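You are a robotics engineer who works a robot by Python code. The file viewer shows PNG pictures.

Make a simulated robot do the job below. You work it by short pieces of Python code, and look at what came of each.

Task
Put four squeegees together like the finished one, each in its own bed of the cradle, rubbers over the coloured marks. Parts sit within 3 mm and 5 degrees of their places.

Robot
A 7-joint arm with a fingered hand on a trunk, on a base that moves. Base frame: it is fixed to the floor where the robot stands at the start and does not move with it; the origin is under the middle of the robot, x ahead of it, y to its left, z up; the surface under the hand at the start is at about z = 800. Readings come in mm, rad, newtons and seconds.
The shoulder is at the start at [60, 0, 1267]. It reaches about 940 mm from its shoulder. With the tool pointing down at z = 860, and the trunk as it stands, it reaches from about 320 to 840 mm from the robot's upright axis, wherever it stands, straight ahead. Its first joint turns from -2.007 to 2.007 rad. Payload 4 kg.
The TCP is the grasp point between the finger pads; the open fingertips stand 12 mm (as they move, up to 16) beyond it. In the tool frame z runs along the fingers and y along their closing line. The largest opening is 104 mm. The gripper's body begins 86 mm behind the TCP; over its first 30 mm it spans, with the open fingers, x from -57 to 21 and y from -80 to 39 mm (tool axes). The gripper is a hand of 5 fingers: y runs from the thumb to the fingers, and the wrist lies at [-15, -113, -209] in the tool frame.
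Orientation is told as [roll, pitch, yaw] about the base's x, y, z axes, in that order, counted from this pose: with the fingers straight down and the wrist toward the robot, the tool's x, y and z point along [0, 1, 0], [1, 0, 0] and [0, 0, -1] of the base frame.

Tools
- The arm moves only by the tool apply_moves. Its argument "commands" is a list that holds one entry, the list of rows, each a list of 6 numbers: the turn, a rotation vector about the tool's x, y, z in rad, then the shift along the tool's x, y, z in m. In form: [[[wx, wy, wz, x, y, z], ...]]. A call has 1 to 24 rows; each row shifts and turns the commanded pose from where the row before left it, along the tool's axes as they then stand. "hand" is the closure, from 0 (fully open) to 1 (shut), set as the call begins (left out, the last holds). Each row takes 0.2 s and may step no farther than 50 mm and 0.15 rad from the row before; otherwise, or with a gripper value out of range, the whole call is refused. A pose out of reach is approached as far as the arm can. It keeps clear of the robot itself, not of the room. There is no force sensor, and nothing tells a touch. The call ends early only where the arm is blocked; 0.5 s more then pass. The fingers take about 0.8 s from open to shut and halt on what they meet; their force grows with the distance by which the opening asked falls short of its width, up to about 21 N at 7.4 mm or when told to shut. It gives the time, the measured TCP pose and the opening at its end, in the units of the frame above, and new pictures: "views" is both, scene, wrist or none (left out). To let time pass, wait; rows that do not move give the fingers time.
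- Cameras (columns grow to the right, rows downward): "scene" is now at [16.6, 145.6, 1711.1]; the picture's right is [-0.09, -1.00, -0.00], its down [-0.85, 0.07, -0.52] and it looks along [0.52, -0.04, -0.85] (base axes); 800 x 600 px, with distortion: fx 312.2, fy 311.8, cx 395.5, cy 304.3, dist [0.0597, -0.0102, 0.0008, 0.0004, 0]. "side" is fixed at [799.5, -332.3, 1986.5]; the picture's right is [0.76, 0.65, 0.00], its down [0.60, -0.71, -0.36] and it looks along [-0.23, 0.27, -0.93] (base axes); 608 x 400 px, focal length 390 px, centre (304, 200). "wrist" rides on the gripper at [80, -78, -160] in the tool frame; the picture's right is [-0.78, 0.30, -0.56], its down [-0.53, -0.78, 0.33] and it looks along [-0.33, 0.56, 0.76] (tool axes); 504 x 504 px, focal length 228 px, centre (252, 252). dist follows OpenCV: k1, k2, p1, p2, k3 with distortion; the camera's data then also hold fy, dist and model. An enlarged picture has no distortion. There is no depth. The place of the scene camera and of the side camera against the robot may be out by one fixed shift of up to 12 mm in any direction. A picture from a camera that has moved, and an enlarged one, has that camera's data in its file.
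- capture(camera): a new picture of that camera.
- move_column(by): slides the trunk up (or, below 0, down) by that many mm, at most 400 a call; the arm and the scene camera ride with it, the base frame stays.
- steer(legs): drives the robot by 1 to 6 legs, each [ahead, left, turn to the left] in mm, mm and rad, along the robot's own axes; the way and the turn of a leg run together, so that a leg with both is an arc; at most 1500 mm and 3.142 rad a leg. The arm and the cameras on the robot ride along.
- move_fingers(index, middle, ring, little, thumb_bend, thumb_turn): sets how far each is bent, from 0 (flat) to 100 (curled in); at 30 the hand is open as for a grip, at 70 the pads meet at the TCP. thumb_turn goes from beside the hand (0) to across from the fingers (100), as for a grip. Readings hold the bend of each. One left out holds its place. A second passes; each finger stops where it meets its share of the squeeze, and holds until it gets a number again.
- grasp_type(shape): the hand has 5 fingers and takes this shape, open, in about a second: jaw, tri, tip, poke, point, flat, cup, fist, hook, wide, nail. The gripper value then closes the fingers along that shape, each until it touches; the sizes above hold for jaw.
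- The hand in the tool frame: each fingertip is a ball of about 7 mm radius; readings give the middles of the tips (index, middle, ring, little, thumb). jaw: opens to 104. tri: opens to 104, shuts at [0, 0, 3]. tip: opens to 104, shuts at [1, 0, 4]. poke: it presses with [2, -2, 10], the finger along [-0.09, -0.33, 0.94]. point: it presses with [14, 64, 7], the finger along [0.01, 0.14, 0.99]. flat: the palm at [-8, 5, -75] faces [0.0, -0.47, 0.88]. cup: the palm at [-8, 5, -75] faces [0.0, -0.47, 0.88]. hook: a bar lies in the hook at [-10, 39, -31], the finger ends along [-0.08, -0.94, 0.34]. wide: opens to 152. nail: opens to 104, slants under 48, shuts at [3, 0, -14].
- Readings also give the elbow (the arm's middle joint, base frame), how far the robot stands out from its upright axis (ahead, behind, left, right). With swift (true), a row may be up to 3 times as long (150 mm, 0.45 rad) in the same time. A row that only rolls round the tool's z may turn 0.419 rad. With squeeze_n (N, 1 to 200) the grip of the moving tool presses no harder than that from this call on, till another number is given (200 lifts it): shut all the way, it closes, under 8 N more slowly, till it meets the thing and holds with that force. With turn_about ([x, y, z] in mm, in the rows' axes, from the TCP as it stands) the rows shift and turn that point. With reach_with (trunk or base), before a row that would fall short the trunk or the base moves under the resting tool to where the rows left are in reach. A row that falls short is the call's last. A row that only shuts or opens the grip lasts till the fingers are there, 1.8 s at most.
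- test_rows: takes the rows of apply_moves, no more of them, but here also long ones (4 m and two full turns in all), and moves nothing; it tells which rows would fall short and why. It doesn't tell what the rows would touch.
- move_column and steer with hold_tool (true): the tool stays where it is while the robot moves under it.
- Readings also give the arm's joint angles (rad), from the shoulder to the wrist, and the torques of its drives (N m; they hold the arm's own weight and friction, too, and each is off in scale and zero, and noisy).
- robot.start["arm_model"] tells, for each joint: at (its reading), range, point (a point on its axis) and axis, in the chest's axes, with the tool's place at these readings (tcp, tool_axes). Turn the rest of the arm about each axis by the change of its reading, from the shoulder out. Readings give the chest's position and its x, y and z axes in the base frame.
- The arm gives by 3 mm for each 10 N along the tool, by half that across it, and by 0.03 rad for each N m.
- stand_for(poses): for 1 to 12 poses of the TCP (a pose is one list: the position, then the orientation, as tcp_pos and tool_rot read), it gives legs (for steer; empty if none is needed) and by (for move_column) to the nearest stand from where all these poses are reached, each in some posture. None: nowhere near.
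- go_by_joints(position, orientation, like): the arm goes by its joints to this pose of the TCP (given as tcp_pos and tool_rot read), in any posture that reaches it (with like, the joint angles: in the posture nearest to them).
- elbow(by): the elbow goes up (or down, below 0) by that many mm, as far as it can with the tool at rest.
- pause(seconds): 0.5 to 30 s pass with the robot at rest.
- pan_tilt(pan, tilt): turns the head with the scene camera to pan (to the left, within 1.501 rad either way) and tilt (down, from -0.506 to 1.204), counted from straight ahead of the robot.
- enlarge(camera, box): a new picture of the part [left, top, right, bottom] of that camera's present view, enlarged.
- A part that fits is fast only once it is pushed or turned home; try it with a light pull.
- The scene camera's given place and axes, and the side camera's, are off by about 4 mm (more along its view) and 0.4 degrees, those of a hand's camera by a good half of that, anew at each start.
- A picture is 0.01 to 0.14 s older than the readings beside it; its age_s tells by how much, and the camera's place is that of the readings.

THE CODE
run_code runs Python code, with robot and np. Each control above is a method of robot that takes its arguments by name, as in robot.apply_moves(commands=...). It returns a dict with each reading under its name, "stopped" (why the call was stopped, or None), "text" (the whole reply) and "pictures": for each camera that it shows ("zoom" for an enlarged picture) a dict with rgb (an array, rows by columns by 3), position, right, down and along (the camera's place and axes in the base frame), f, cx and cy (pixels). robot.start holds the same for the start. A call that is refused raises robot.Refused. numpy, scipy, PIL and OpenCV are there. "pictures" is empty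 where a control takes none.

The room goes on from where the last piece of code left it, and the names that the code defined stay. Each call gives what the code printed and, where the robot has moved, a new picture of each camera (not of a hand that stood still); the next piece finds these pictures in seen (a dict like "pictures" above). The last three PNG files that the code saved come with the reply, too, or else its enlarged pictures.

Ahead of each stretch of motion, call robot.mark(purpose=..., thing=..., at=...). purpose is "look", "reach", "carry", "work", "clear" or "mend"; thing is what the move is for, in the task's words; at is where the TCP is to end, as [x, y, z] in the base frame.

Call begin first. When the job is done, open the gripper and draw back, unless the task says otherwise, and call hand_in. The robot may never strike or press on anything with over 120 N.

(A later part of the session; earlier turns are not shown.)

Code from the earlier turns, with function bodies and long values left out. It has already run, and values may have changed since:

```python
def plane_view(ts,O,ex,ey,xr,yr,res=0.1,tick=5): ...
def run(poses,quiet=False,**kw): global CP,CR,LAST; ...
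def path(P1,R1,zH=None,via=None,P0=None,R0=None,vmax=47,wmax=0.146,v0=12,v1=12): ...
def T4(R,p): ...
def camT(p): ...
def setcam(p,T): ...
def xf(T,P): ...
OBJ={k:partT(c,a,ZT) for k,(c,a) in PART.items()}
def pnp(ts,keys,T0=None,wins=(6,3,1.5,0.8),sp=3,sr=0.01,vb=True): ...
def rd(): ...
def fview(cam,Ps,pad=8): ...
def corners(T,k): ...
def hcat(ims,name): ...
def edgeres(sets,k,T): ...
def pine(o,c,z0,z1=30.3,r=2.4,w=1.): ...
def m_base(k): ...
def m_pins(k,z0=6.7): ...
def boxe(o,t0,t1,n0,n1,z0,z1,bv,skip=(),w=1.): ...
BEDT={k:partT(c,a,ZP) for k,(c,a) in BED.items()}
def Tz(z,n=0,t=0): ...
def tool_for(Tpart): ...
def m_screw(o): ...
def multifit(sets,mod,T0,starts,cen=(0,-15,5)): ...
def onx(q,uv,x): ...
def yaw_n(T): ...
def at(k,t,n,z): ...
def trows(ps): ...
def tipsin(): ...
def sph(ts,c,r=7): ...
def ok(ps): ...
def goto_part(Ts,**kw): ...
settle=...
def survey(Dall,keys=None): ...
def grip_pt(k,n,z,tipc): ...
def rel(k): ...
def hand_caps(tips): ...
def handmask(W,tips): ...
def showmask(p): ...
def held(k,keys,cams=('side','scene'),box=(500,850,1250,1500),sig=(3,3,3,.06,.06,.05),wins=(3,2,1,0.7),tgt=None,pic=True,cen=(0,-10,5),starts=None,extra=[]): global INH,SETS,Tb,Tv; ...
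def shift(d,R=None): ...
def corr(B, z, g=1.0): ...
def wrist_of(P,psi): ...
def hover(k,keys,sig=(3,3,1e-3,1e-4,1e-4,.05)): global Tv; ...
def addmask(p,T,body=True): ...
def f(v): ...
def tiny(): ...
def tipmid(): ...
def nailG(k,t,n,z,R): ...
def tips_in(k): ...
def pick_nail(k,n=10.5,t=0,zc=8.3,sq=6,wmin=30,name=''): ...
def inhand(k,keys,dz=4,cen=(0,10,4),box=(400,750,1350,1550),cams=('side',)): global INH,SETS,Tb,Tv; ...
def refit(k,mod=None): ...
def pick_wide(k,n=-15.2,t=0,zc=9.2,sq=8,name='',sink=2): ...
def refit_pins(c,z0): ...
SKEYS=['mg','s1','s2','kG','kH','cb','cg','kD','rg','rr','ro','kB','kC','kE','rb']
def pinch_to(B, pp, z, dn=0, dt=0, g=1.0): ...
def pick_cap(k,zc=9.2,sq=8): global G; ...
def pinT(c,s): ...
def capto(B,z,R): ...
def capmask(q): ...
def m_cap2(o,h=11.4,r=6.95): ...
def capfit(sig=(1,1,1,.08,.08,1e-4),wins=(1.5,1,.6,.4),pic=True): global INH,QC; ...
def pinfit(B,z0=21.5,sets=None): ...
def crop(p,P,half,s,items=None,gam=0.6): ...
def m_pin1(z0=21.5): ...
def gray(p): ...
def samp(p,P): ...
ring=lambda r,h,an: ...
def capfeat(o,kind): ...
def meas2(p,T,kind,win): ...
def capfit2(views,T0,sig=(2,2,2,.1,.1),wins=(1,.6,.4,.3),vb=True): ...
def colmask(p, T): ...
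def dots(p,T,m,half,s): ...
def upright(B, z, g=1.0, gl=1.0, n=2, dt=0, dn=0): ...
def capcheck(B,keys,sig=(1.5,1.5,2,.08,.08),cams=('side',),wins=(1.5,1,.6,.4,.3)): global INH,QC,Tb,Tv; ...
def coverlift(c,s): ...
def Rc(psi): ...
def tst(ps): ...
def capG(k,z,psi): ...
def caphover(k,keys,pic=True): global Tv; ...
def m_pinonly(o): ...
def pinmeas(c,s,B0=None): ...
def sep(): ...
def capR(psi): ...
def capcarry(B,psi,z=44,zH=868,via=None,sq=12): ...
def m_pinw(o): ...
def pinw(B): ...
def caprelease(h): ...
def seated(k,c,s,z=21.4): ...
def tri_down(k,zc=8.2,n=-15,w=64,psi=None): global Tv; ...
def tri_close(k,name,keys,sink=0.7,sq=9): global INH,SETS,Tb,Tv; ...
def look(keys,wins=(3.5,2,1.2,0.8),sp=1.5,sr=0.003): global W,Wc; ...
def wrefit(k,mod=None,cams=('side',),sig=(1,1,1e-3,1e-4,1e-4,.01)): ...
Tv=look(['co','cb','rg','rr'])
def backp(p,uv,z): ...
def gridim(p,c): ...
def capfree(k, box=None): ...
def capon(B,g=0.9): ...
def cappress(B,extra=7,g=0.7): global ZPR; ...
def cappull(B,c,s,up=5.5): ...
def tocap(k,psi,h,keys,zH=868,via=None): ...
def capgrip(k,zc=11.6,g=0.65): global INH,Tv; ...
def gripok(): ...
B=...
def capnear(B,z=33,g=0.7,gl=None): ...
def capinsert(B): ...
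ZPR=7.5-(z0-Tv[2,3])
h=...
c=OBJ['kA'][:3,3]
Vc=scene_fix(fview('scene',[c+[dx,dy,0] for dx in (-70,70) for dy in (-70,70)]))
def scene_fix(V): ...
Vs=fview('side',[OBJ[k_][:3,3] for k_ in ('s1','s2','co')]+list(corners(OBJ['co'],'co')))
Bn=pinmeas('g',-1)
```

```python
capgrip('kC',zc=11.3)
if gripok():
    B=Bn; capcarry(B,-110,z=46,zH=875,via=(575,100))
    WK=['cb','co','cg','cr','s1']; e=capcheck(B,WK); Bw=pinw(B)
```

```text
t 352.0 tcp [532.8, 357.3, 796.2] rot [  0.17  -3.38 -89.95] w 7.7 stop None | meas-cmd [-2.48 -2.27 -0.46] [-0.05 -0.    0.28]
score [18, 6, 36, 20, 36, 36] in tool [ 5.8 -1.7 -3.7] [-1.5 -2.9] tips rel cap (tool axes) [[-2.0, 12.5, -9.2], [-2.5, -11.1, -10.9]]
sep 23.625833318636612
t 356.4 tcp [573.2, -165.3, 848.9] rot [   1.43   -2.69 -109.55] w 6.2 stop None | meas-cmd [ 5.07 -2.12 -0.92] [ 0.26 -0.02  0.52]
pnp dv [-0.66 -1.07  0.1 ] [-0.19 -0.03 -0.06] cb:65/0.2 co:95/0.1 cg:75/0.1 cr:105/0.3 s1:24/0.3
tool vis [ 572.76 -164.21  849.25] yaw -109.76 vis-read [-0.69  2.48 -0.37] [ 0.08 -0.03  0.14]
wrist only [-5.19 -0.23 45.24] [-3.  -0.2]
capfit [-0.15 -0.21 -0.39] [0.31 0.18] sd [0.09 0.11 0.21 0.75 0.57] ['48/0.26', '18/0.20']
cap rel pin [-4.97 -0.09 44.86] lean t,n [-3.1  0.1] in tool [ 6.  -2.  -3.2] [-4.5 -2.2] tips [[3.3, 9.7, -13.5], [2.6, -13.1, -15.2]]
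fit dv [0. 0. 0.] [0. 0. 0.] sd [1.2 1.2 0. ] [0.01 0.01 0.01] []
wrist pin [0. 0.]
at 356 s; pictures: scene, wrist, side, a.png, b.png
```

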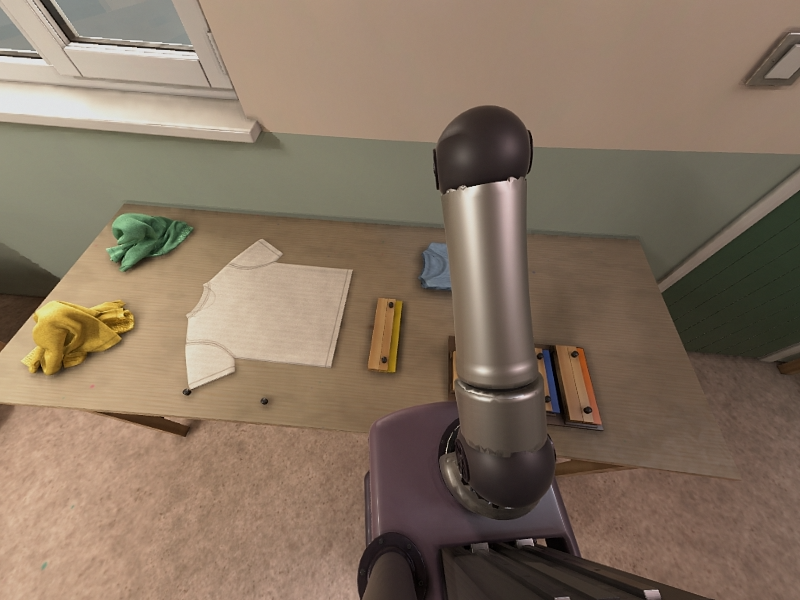

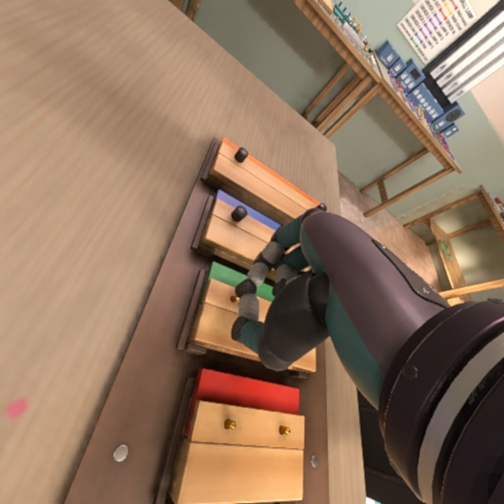

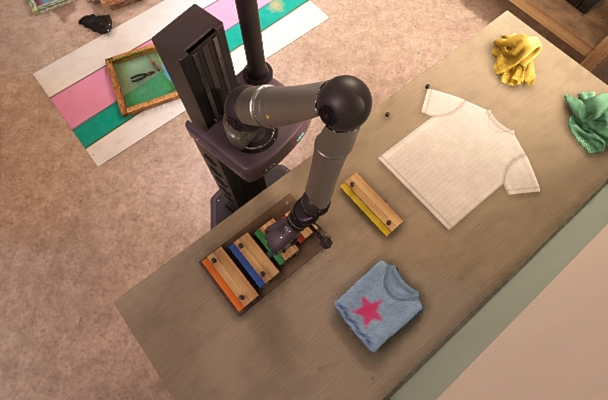

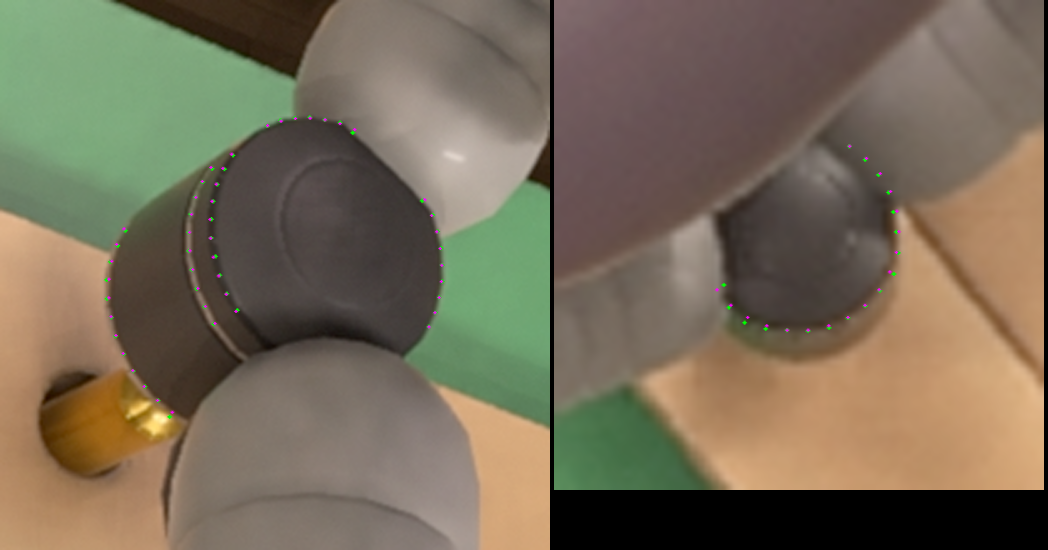

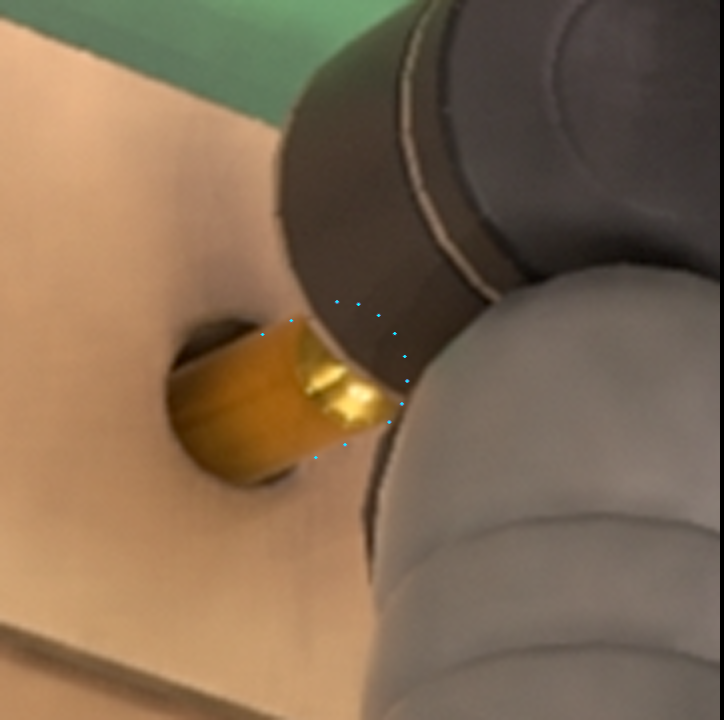

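```python
def capinsert(B,g=0.7):
    e=capnear(B,g=g)
    if np.linalg.norm(e[:2,3])>1.1 and e[2,3]>30.6:
        run([shift(corr(B,min(e[2,3],31.6),0.75))]); e=capcheck(B,WK)
    if np.linalg.norm(e[:2,3])<=1.1: e=capon(B,0.65)
    return e
e=capinsert(B,0.85)
```

```text
t 357.3 tcp [566.5, -165.3, 835.5] rot [   4.41   -2.29 -109.72] w 6.2 stop None | meas-cmd [-2.27 -1.74 -1.57] [-0.03  0.08  0.17]
pnp dv [ 0.06 -1.31 -0.58] [-0.19 -0.01 -0.14] cb:66/0.2 co:86/0.1 cg:66/0.1 cr:90/0.5 s1:24/0.3
tool vis [ 567.23 -163.87  836.44] yaw -109.83 vis-read [-1.03  2.58  0.61] [0.1  0.03 0.19]
wrist only [ 0.78  0.61 32.29] [-0.5 -0.1]
capfit [0.06 0.09 0.17] [0.02 0.06] sd [0.07 0.1  0.18 0.59 0.44] ['48/0.20', '26/0.11']
cap rel pin [ 0.71  0.53 32.46] lean t,n [-0.5 -0.1] in tool [ 6.  -2.1 -3.3] [-4.8 -2.1] tips [[3.3, 9.7, -13.5], [2.6, -13.1, -15.2]]
t 358.3 tcp [567.5, -165.9, 830.6] rot [   4.3    -2.23 -109.55] w 6.2 stop None | meas-cmd [-0.24 -2.28  0.62] [0.03 0.05 0.28]
pnp dv [ 0.4  -1.51 -0.77] [-0.29 -0.1   0.04] cb:59/0.1 co:95/0.1 cg:56/0.2 cr:90/0.5 s1:24/0.3
tool vis [ 568.39 -163.6   830.59] yaw -109.75 vis-read [-0.91  2.81  0.73] [ 0.13 -0.13  0.04]
wrist only [-0.46  0.11 26.57] [-0.6  0.2]
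capfit [0.01 0.02 0.03] [0.08 0.08] sd [0.08 0.11 0.21 0.57 0.42] ['48/0.16', '23/0.21']
cap rel pin [-0.46  0.09 26.6 ] lean t,n [-0.7  0.3] in tool [ 6.  -2.1 -3.2] [-5.  -2.3] tips [[3.3, 9.7, -13.5], [2.6, -13.1, -15.2]]
at 358 s; pictures: scene, wrist, side, a.png
```

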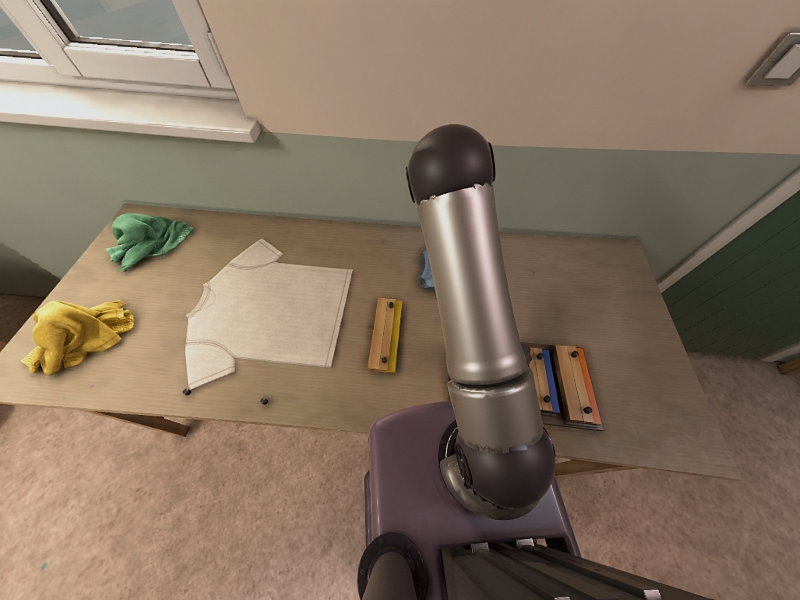

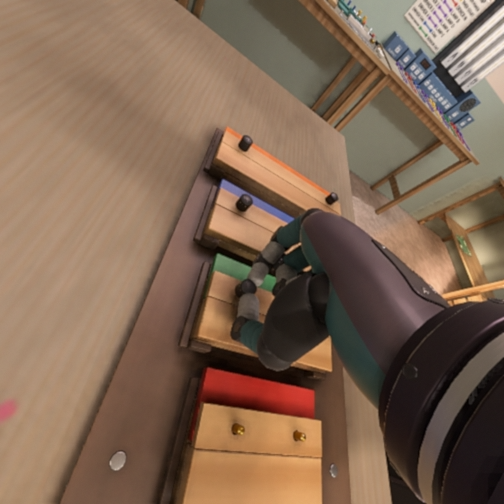

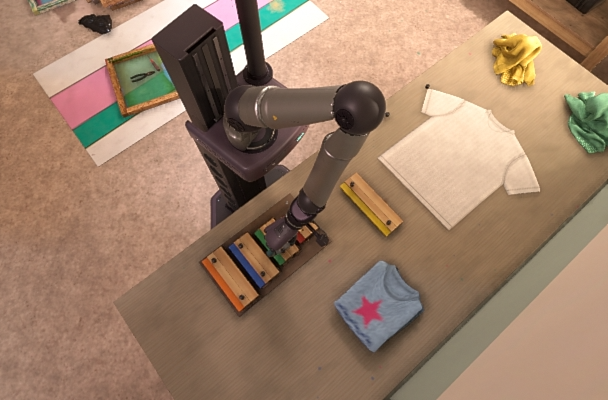

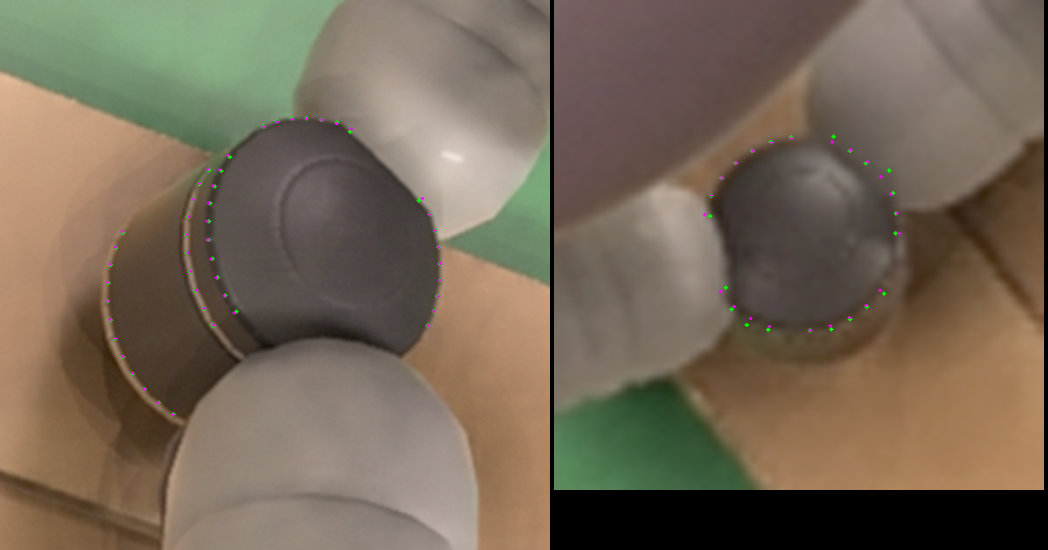

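```python
e=cappress(B)
if e[2,3]<22.3: h=cappull(B,'g',-1,up=5)
```

```text
t 359.5 tcp [566.0, -164.6, 823.8] rot [   4.81   -2.52 -109.66] w 7.7 stop None | meas-cmd [-2.08 -1.12  5.41] [-0.48 -0.35  0.11]
pnp dv [-1.32 -0.57 -0.34] [-0.2  -0.02 -0.03] cb:53/0.2 co:104/0.1 cg:51/0.3 cr:89/0.4 s1:24/0.4
tool vis [ 567.76 -163.44  824.41] yaw -109.88 vis-read [-0.03  3.11 -0.63] [ 0.06 -0.03  0.11]
wrist only [-0.45  0.54 21.71] [ 0.4 -0.3]
capfit [0.04 0.06 0.11] [0.1  0.08] sd [0.08 0.11 0.2  0.49 0.38] ['52/0.20', '24/0.26']
cap rel pin [-0.49  0.47 21.83] lean t,n [ 0.3 -0.1] in tool [ 6.9 -1.7 -4.5] [-4.4 -2.3] tips [[2.7, 9.9, -13.6], [2.8, -12.2, -16.2]]
arm gave 6.0207438758707
t 360.5 tcp [567.0, -165.0, 828.9] rot [   4.7    -2.35 -109.66] w 4.8 stop None | meas-cmd [-0.76 -1.56 -6.53] [0.09 0.05 0.22]
[0.88, -10.23, -3.99, 1.7, -0.25, -1.11, 0.16]
pnp dv [ 0.09 -0.66  0.03] [-0.22 -0.12 -0.15] cb:58/0.1 co:102/0.2 cr:92/0.4 s1:24/0.3
tool vis [ 568.61 -163.82  828.25] yaw -109.73 vis-read [-1.21  2.97 -0.3 ] [ 0.16 -0.05  0.23]
wrist only [-1.44  0.73 24.28] [1.  0.2]
cap rel pin [-1.44  0.73 24.28] lean t,n [1.  0.2] in tool [ 6.8 -1.7 -3.2] [-3.6 -2.7] tips [[2.9, 8.8, -12.9], [3.3, -12.9, -15.6]]
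cap rose 2.9; cover rose (score, mm) [(12, 2.1), (7, 2.5)]
at 360 s; pictures: scene, wrist, side, a.png, b.png
```

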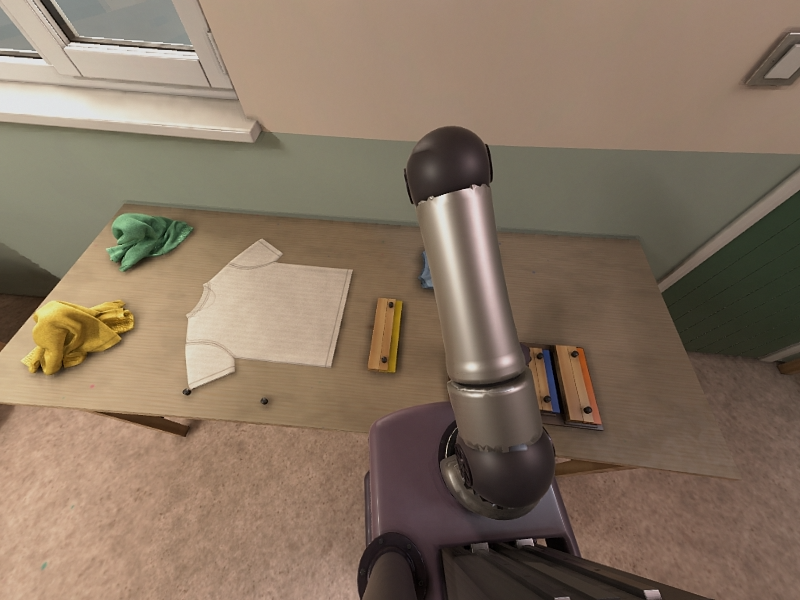

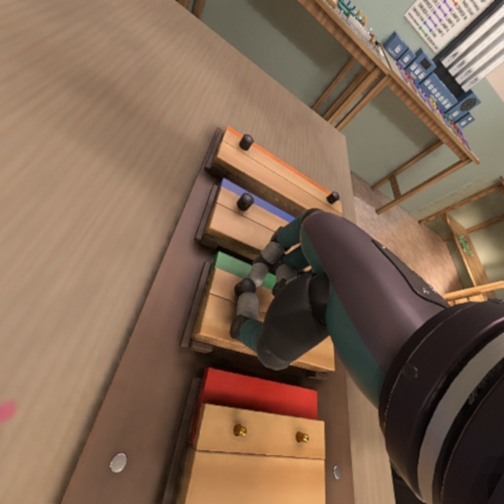

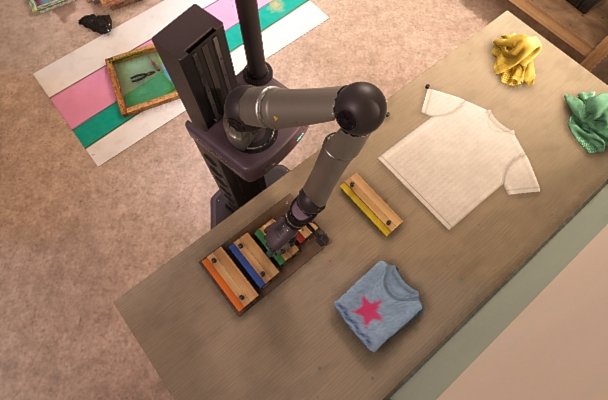

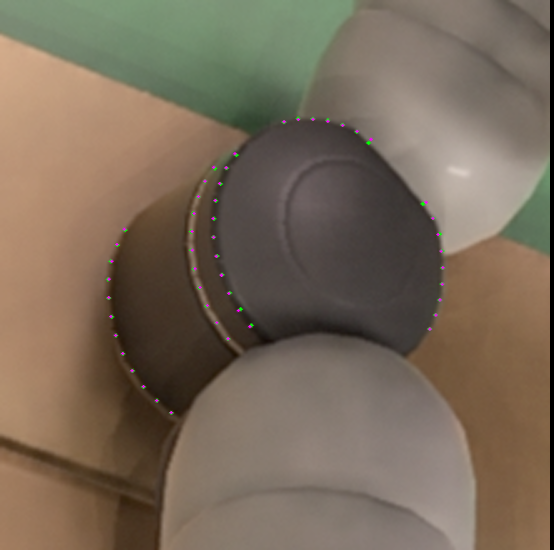

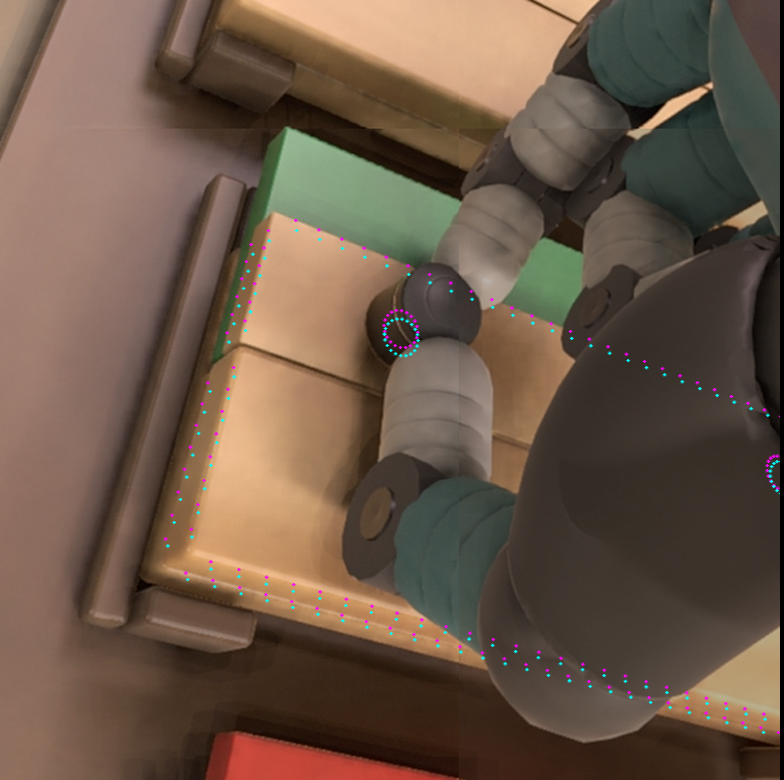

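```python
OBJ['kC']=T4(np.eye(3),xf(B,[0,0,21.4]))
tocap('kB',-85,h,['kA','ry'],zH=875,via=(575,140))
SKEYS[:]=['s1','s2','cb','co']
hcat(settle('cg'),'c.png'); SKEYS.append('cg'); Bn=pinmeas('r',1)
```

```text
t 366.9 tcp [517.0, 452.5, 810.3] rot [ -0.06  -2.98 -84.97] w 25.8 stop None | meas-cmd [-4.18  1.28 -0.06] [0.02 0.06 0.03]
pnp dv [-1.37 -1.78 -0.45] [-0.41  0.11  0.11] kB:34/0.2 ry:126/0.2
tool vis [518.86 453.78 808.56] yaw -85.32 vis-read [-1.2   2.04  0.05] [ 0.13  0.09 -0.17]
capfit [-0.01  0.02 -0.  ] [ 0. -0.] sd [0.02 0.02 0.   0.01 0.01] ['76/0.21']
pinch rel cap [-2.28  2.49 23.2 ] [[2.4, 21.6, -13.4], [1.9, -21.0, -15.1]]
pnp dv [ 0.19 -0.05  0.03] [ 0.    0.02 -0.01] s1:24/0.2 cb:149/0.1 co:157/0.1
fit dv [-1.44 -0.14  0.23] [ 0.55 -0.02 -0.03] sd [0.19 0.2  0.45] [1.52 0.46 0.21] ['112/0.1', '142/0.1']
cg rel (array([-1.16,  0.45, 11.23]), array([ 0.55, -0.02, -0.28]))
cg flat (array([-1.2 ,  0.43, 11.  ]), array([ 0.  , -0.  , -0.27]))
pnp dv [ 0.1  -0.06  0.02] [ 0.    0.02 -0.01] s1:24/0.3 cb:147/0.1 co:158/0.1 cg:139/0.1
fit dv [ 0.   -0.1  -0.14] [0.12 0.06 0.  ] sd [0.15 0.22 0.37] [1.49 0.61 0.26] ['116/0.2', '82/0.1']
cr rel (array([ 0.39,  0.14, 10.86]), array([ 0.12,  0.06, -0.03]))
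cr flat (array([ 0.41,  0.11, 11.  ]), array([-0.  , -0.  , -0.03]))
pnp dv [ 0.1  -0.06  0.03] [ 0.    0.02 -0.01] s1:24/0.3 cb:148/0.1 co:157/0.1 cg:137/0.1
side [0.19 0.63] scene [-0.35  0.34] both [0.03 0.29] pin rel bed [25.44  0.38]
at 367 s; pictures: scene, wrist, side, a.png, c.png, b.png
```

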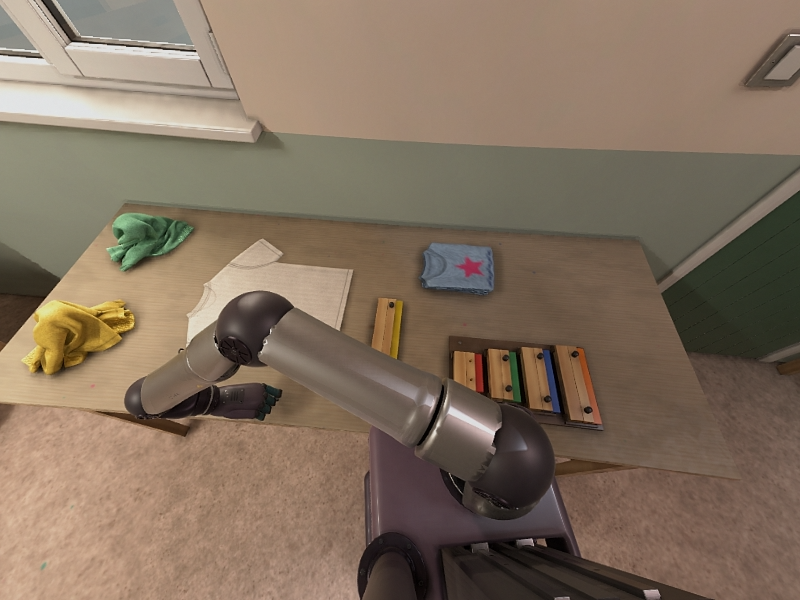

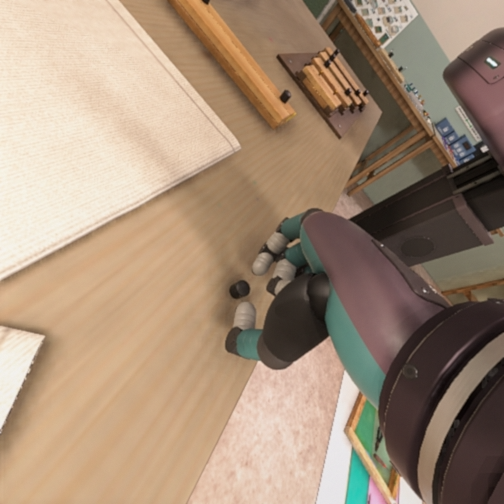

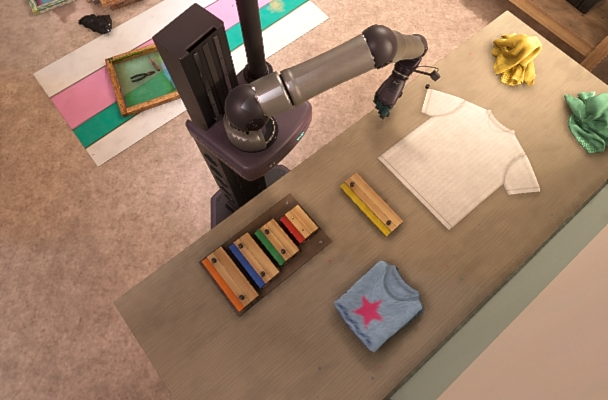

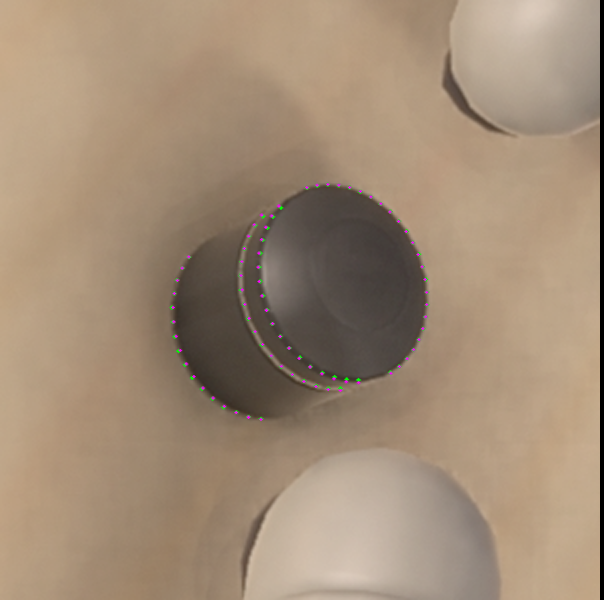

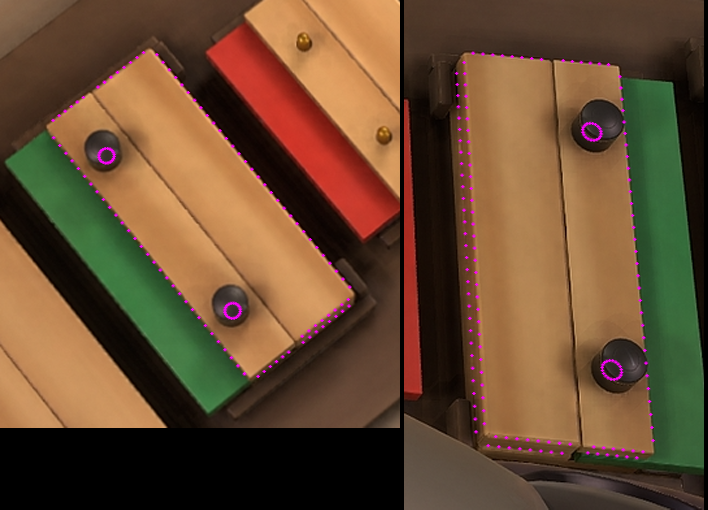

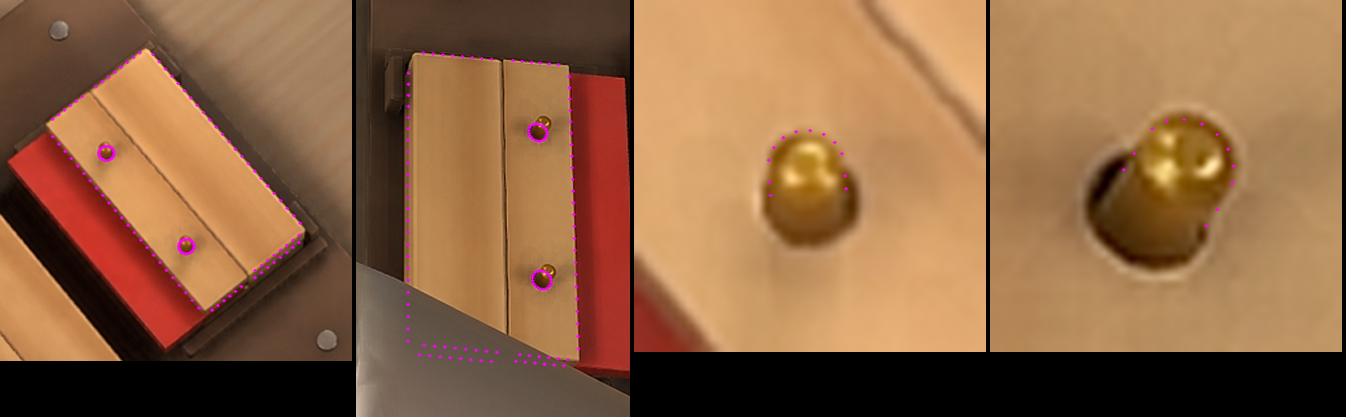

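```python
PCc=np.array([2.9,-0.8,-14.5]); capgrip('kB',zc=11.5,g=0.85)
if gripok():
    B=Bn; capcarry(B,-122,z=47,zH=875,via=(570,170))
    WK=['cb','co','cg','cr','s1','s2']; e=capcheck(B,WK); Bw=pinw(B)
```

```text
t 369.7 tcp [520.6, 449.0, 798.2] rot [  0.06  -2.86 -84.74] w 8.0 stop None | meas-cmd [-0.87 -2.72  1.34] [ 0.02 -0.15  0.58]
score [15, 6, 32, 33, 32, 32] in tool [ 3.6 -2.7 -2.8] [ 0.7 -2.2] tips rel cap (tool axes) [[-0.5, 13.1, -10.9], [-0.7, -10.8, -12.7]]
sep 23.967477964942407
t 374.3 tcp [524.4, -71.0, 853.9] rot [  -0.8    -2.52 -121.81] w 6.9 stop None | meas-cmd [ 2.49 -6.4   1.99] [-0.17  0.24  0.15]
pnp dv [-0.92 -0.03  0.08] [-0.12 -0.07 -0.02] cb:107/0.1 co:156/0.1 cg:103/0.1 cr:97/0.3 s1:24/0.3
tool vis [526.38 -68.35 853.99] yaw -121.85 vis-read [ 0.09  3.23 -0.83] [-0.01 -0.08  0.16]
wrist only [-4.92  2.97 47.72] [1.8 2.1]
capfit [-0.1  -0.15 -0.21] [0.21 0.11] sd [0.12 0.16 0.23 0.7  0.42] ['46/0.23', '15/0.12']
cap rel pin [-4.77  3.01 47.51] lean t,n [1.8 2.4] in tool [ 3.4 -2.5 -1.3] [ 1.4 -5.3] tips [[4.1, 9.7, -12.7], [2.1, -14.1, -14.7]]
fit dv [-0.12  0.22 -0.  ] [-0. -0. -0.] sd [0.26 0.13 0.  ] [0.01 0.01 0.01] ['9/0.1']
wrist pin [-0.12  0.22]
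at 374 s; pictures: scene, wrist, side, a.png, b.png
```

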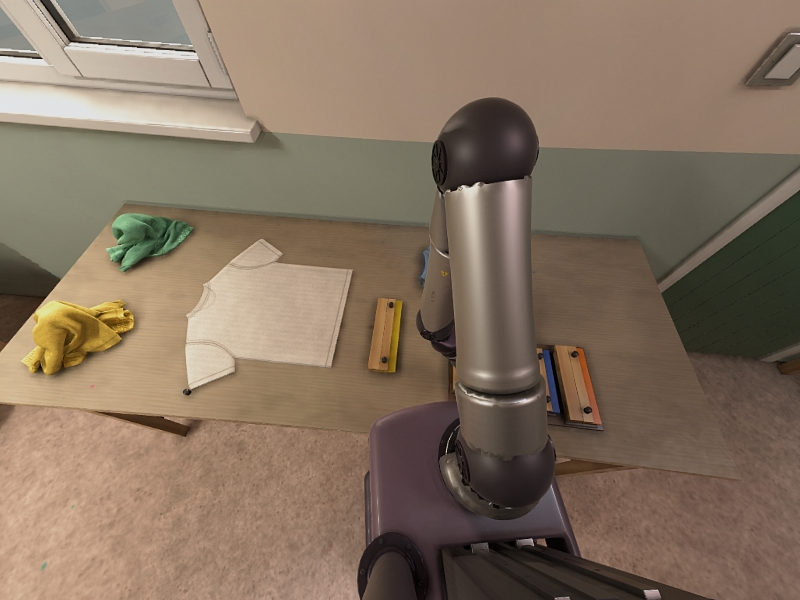

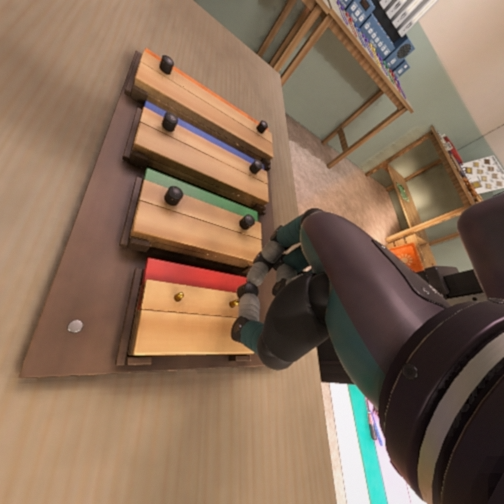

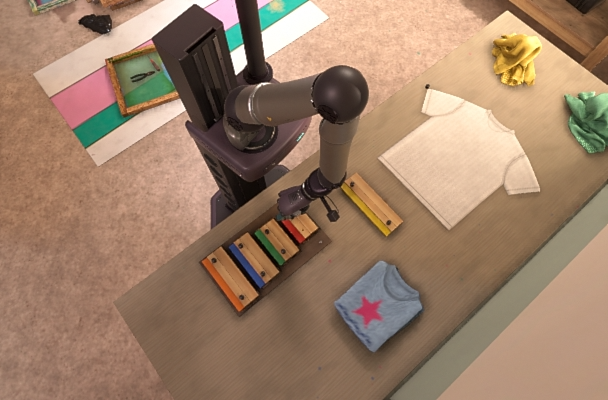

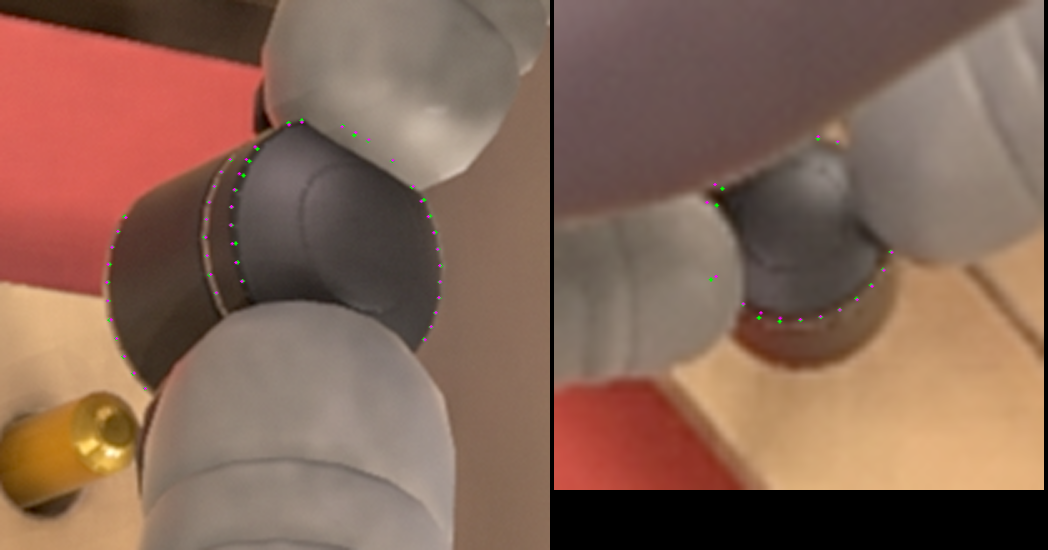

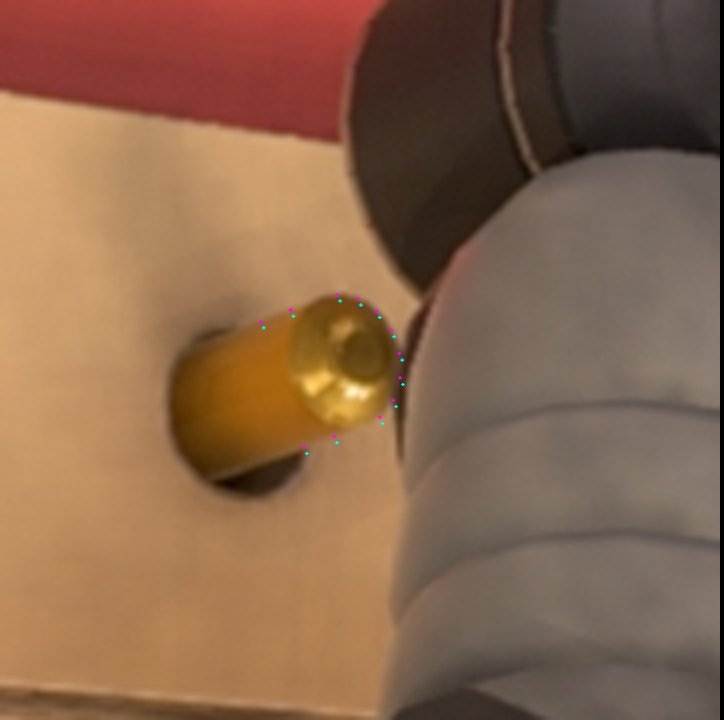

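```python
B[:3,3]=0.3*B[:3,3]+0.7*Bw[:3,3]; WK=['cb','co','cg','cr','s1']
e=capinsert(B,0.82)
```

```text
t 375.9 tcp [520.7, -65.1, 840.2] rot [  -1.15   -4.87 -121.75] w 6.9 stop None | meas-cmd [-2.28  0.29  0.55] [ 0.25 -0.51  0.07]
pnp dv [ 0.79 -0.13 -0.47] [-0.12 -0.02 -0.02] cb:121/0.1 co:160/0.1 cg:99/0.1 cr:93/0.4 s1:24/0.3
tool vis [522.76 -64.13 839.59] yaw -121.87 vis-read [-1.05  3.66  0.61] [-0.   -0.03  0.15]
wrist only [-0.03 -0.27 32.52] [ 0.1 -1. ]
capfit [-0.   -0.04 -0.02] [0.04 0.04] sd [0.12 0.16 0.24 0.73 0.44] ['46/0.20', '13/0.20']
cap rel pin [-0.01 -0.25 32.5 ] lean t,n [ 0.1 -0.9] in tool [ 3.2 -2.  -0.8] [ 1.7 -4.1] tips [[4.1, 9.7, -12.7], [1.5, -13.7, -14.1]]
t 376.8 tcp [521.4, -65.2, 833.1] rot [  -1.26   -5.04 -121.64] w 6.9 stop None | meas-cmd [-1.33 -0.91  0.01] [-0.07  0.07  0.23]
pnp dv [-1.38 -0.66  0.03] [-0.22 -0.05  0.01] cb:118/0.1 co:157/0.1 cg:102/0.1 cr:86/0.3 s1:24/0.4
tool vis [522.94 -64.8  833.19] yaw -121.81 vis-read [ 0.46  2.91 -0.99] [ 0.06 -0.08  0.07]
wrist only [-0.4   0.17 26.45] [-0.4 -0.2]
capfit [0.   0.02 0.01] [0.22 0.12] sd [0.12 0.17 0.26 0.74 0.39] ['47/0.20', '10/0.17']
cap rel pin [-0.41  0.13 26.46] lean t,n [-0.4  0. ] in tool [ 3.2 -2.2 -1.1] [ 0.9 -4.8] tips [[4.1, 9.7, -12.7], [1.5, -13.7, -14.1]]
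at 377 s; pictures: scene, wrist, side, a.png
```

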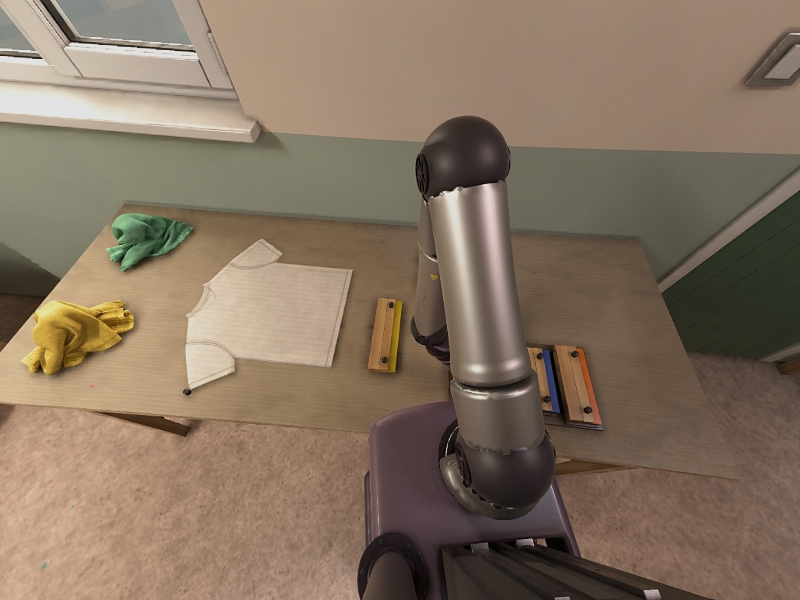

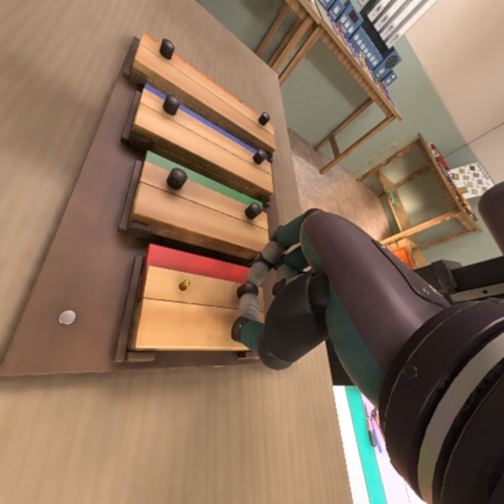

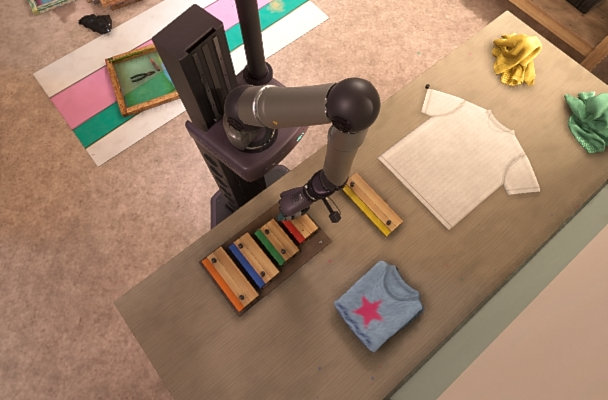

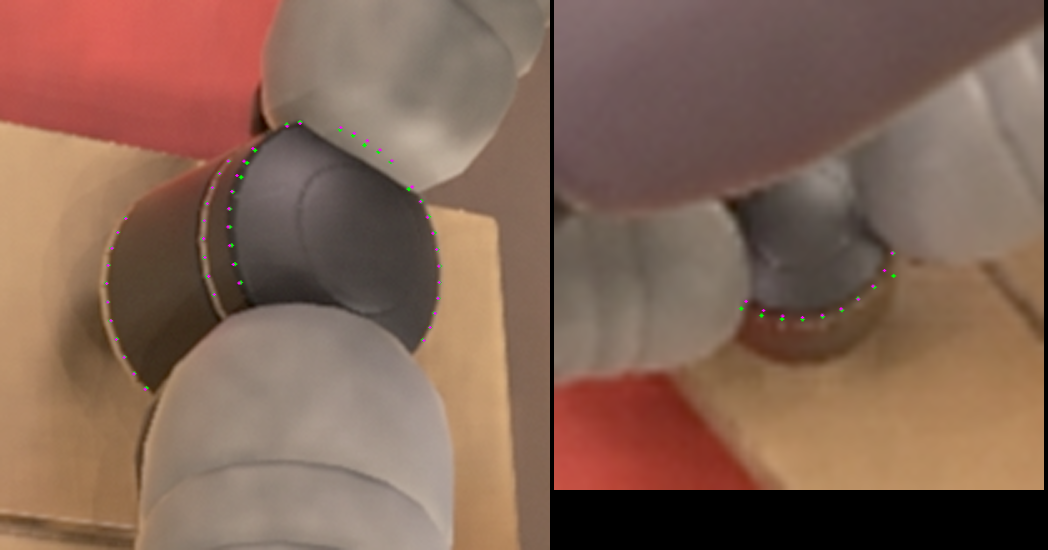

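```python
def cappress2(B):
    global ZPR
    d=corr(B,21.4,0.6); run([shift(d*.55),shift(d)],quiet=True); z0=Tv[2,3]+d[2]
    r=run([shift([0,0,-2.7]),shift([0,0,-5.4]),shift([0,0,-8])],hand=1,squeeze_n=200)
    e=capcheck(B,WK,sig=(1,1,3,.05,.05),wins=(2.5,1.5,1,.6,.4,.3)); ZPR=8-(z0-Tv[2,3]); print('arm gave',ZPR); return e
e=cappress2(B); Qp=QC['rgb'].copy()
if e[2,3]<22.3:
    h=cappull(B,'r',1,up=5.5); hcat([Qp,QC['rgb']],'c.png')
```

```text
t 378.5 tcp [522.4, -64.8, 826.5] rot [  -0.97   -5.04 -121.64] w 9.0 stop None | meas-cmd [-0.31 -0.12  6.36] [-0.23 -0.2   0.2 ]
pnp dv [-0.36  0.09 -0.38] [-0.16 -0.03 -0.06] cb:111/0.1 co:157/0.1 cg:102/0.1 cr:59/0.4 s1:24/0.4
tool vis [523.03 -64.02 826.53] yaw -121.92 vis-read [-0.2   3.75 -0.3 ] [ 0.06 -0.03  0.15]
wrist only [-1.69  0.14 22.19] [-0.  -0.8]
capfit [-0.14 -0.2  -0.3 ] [0.2  0.11] sd [0.14 0.18 0.27 0.65 0.42] ['44/0.21', '15/0.39']
cap rel pin [-1.47  0.23 21.89] lean t,n [-0.  -0.5] in tool [ 4.5 -1.6 -3.2] [ 1.1 -4.6] tips [[3.7, 11.0, -13.1], [3.0, -12.8, -15.9]]
arm gave 6.398948052498326
t 379.3 tcp [521.6, -66.0, 831.2] rot [  -1.15   -4.87 -121.52] w 6.4 stop None | meas-cmd [-1.43 -1.98 -7.23] [0.27 0.05 0.38]
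[1.9, -10.38, 0.32, 2.3, -0.04, -1.14, 0.0]
pnp dv [-0.5  -0.91 -0.34] [-0.09 -0.03 -0.03] cb:117/0.1 co:155/0.1 cg:104/0.1 s1:24/0.3
tool vis [522.22 -64.21 831.88] yaw -121.83 vis-read [-0.04  2.55  0.05] [-0.02 -0.03  0.17]
wrist only [-0.64  0.14 25.84] [-1.9 -0.2]
cap rel pin [-0.64  0.14 25.84] lean t,n [-1.9 -0.2] in tool [ 4.3 -2.1 -1.9] [-0.4 -4. ] tips [[3.9, 9.9, -12.8], [2.5, -13.4, -15.4]]
cap rose 4.4; cover rose (score, mm) [(23, 3.7), (23, 3.7)]
at 379 s; pictures: scene, wrist, side, a.png, b.png, c.png
```

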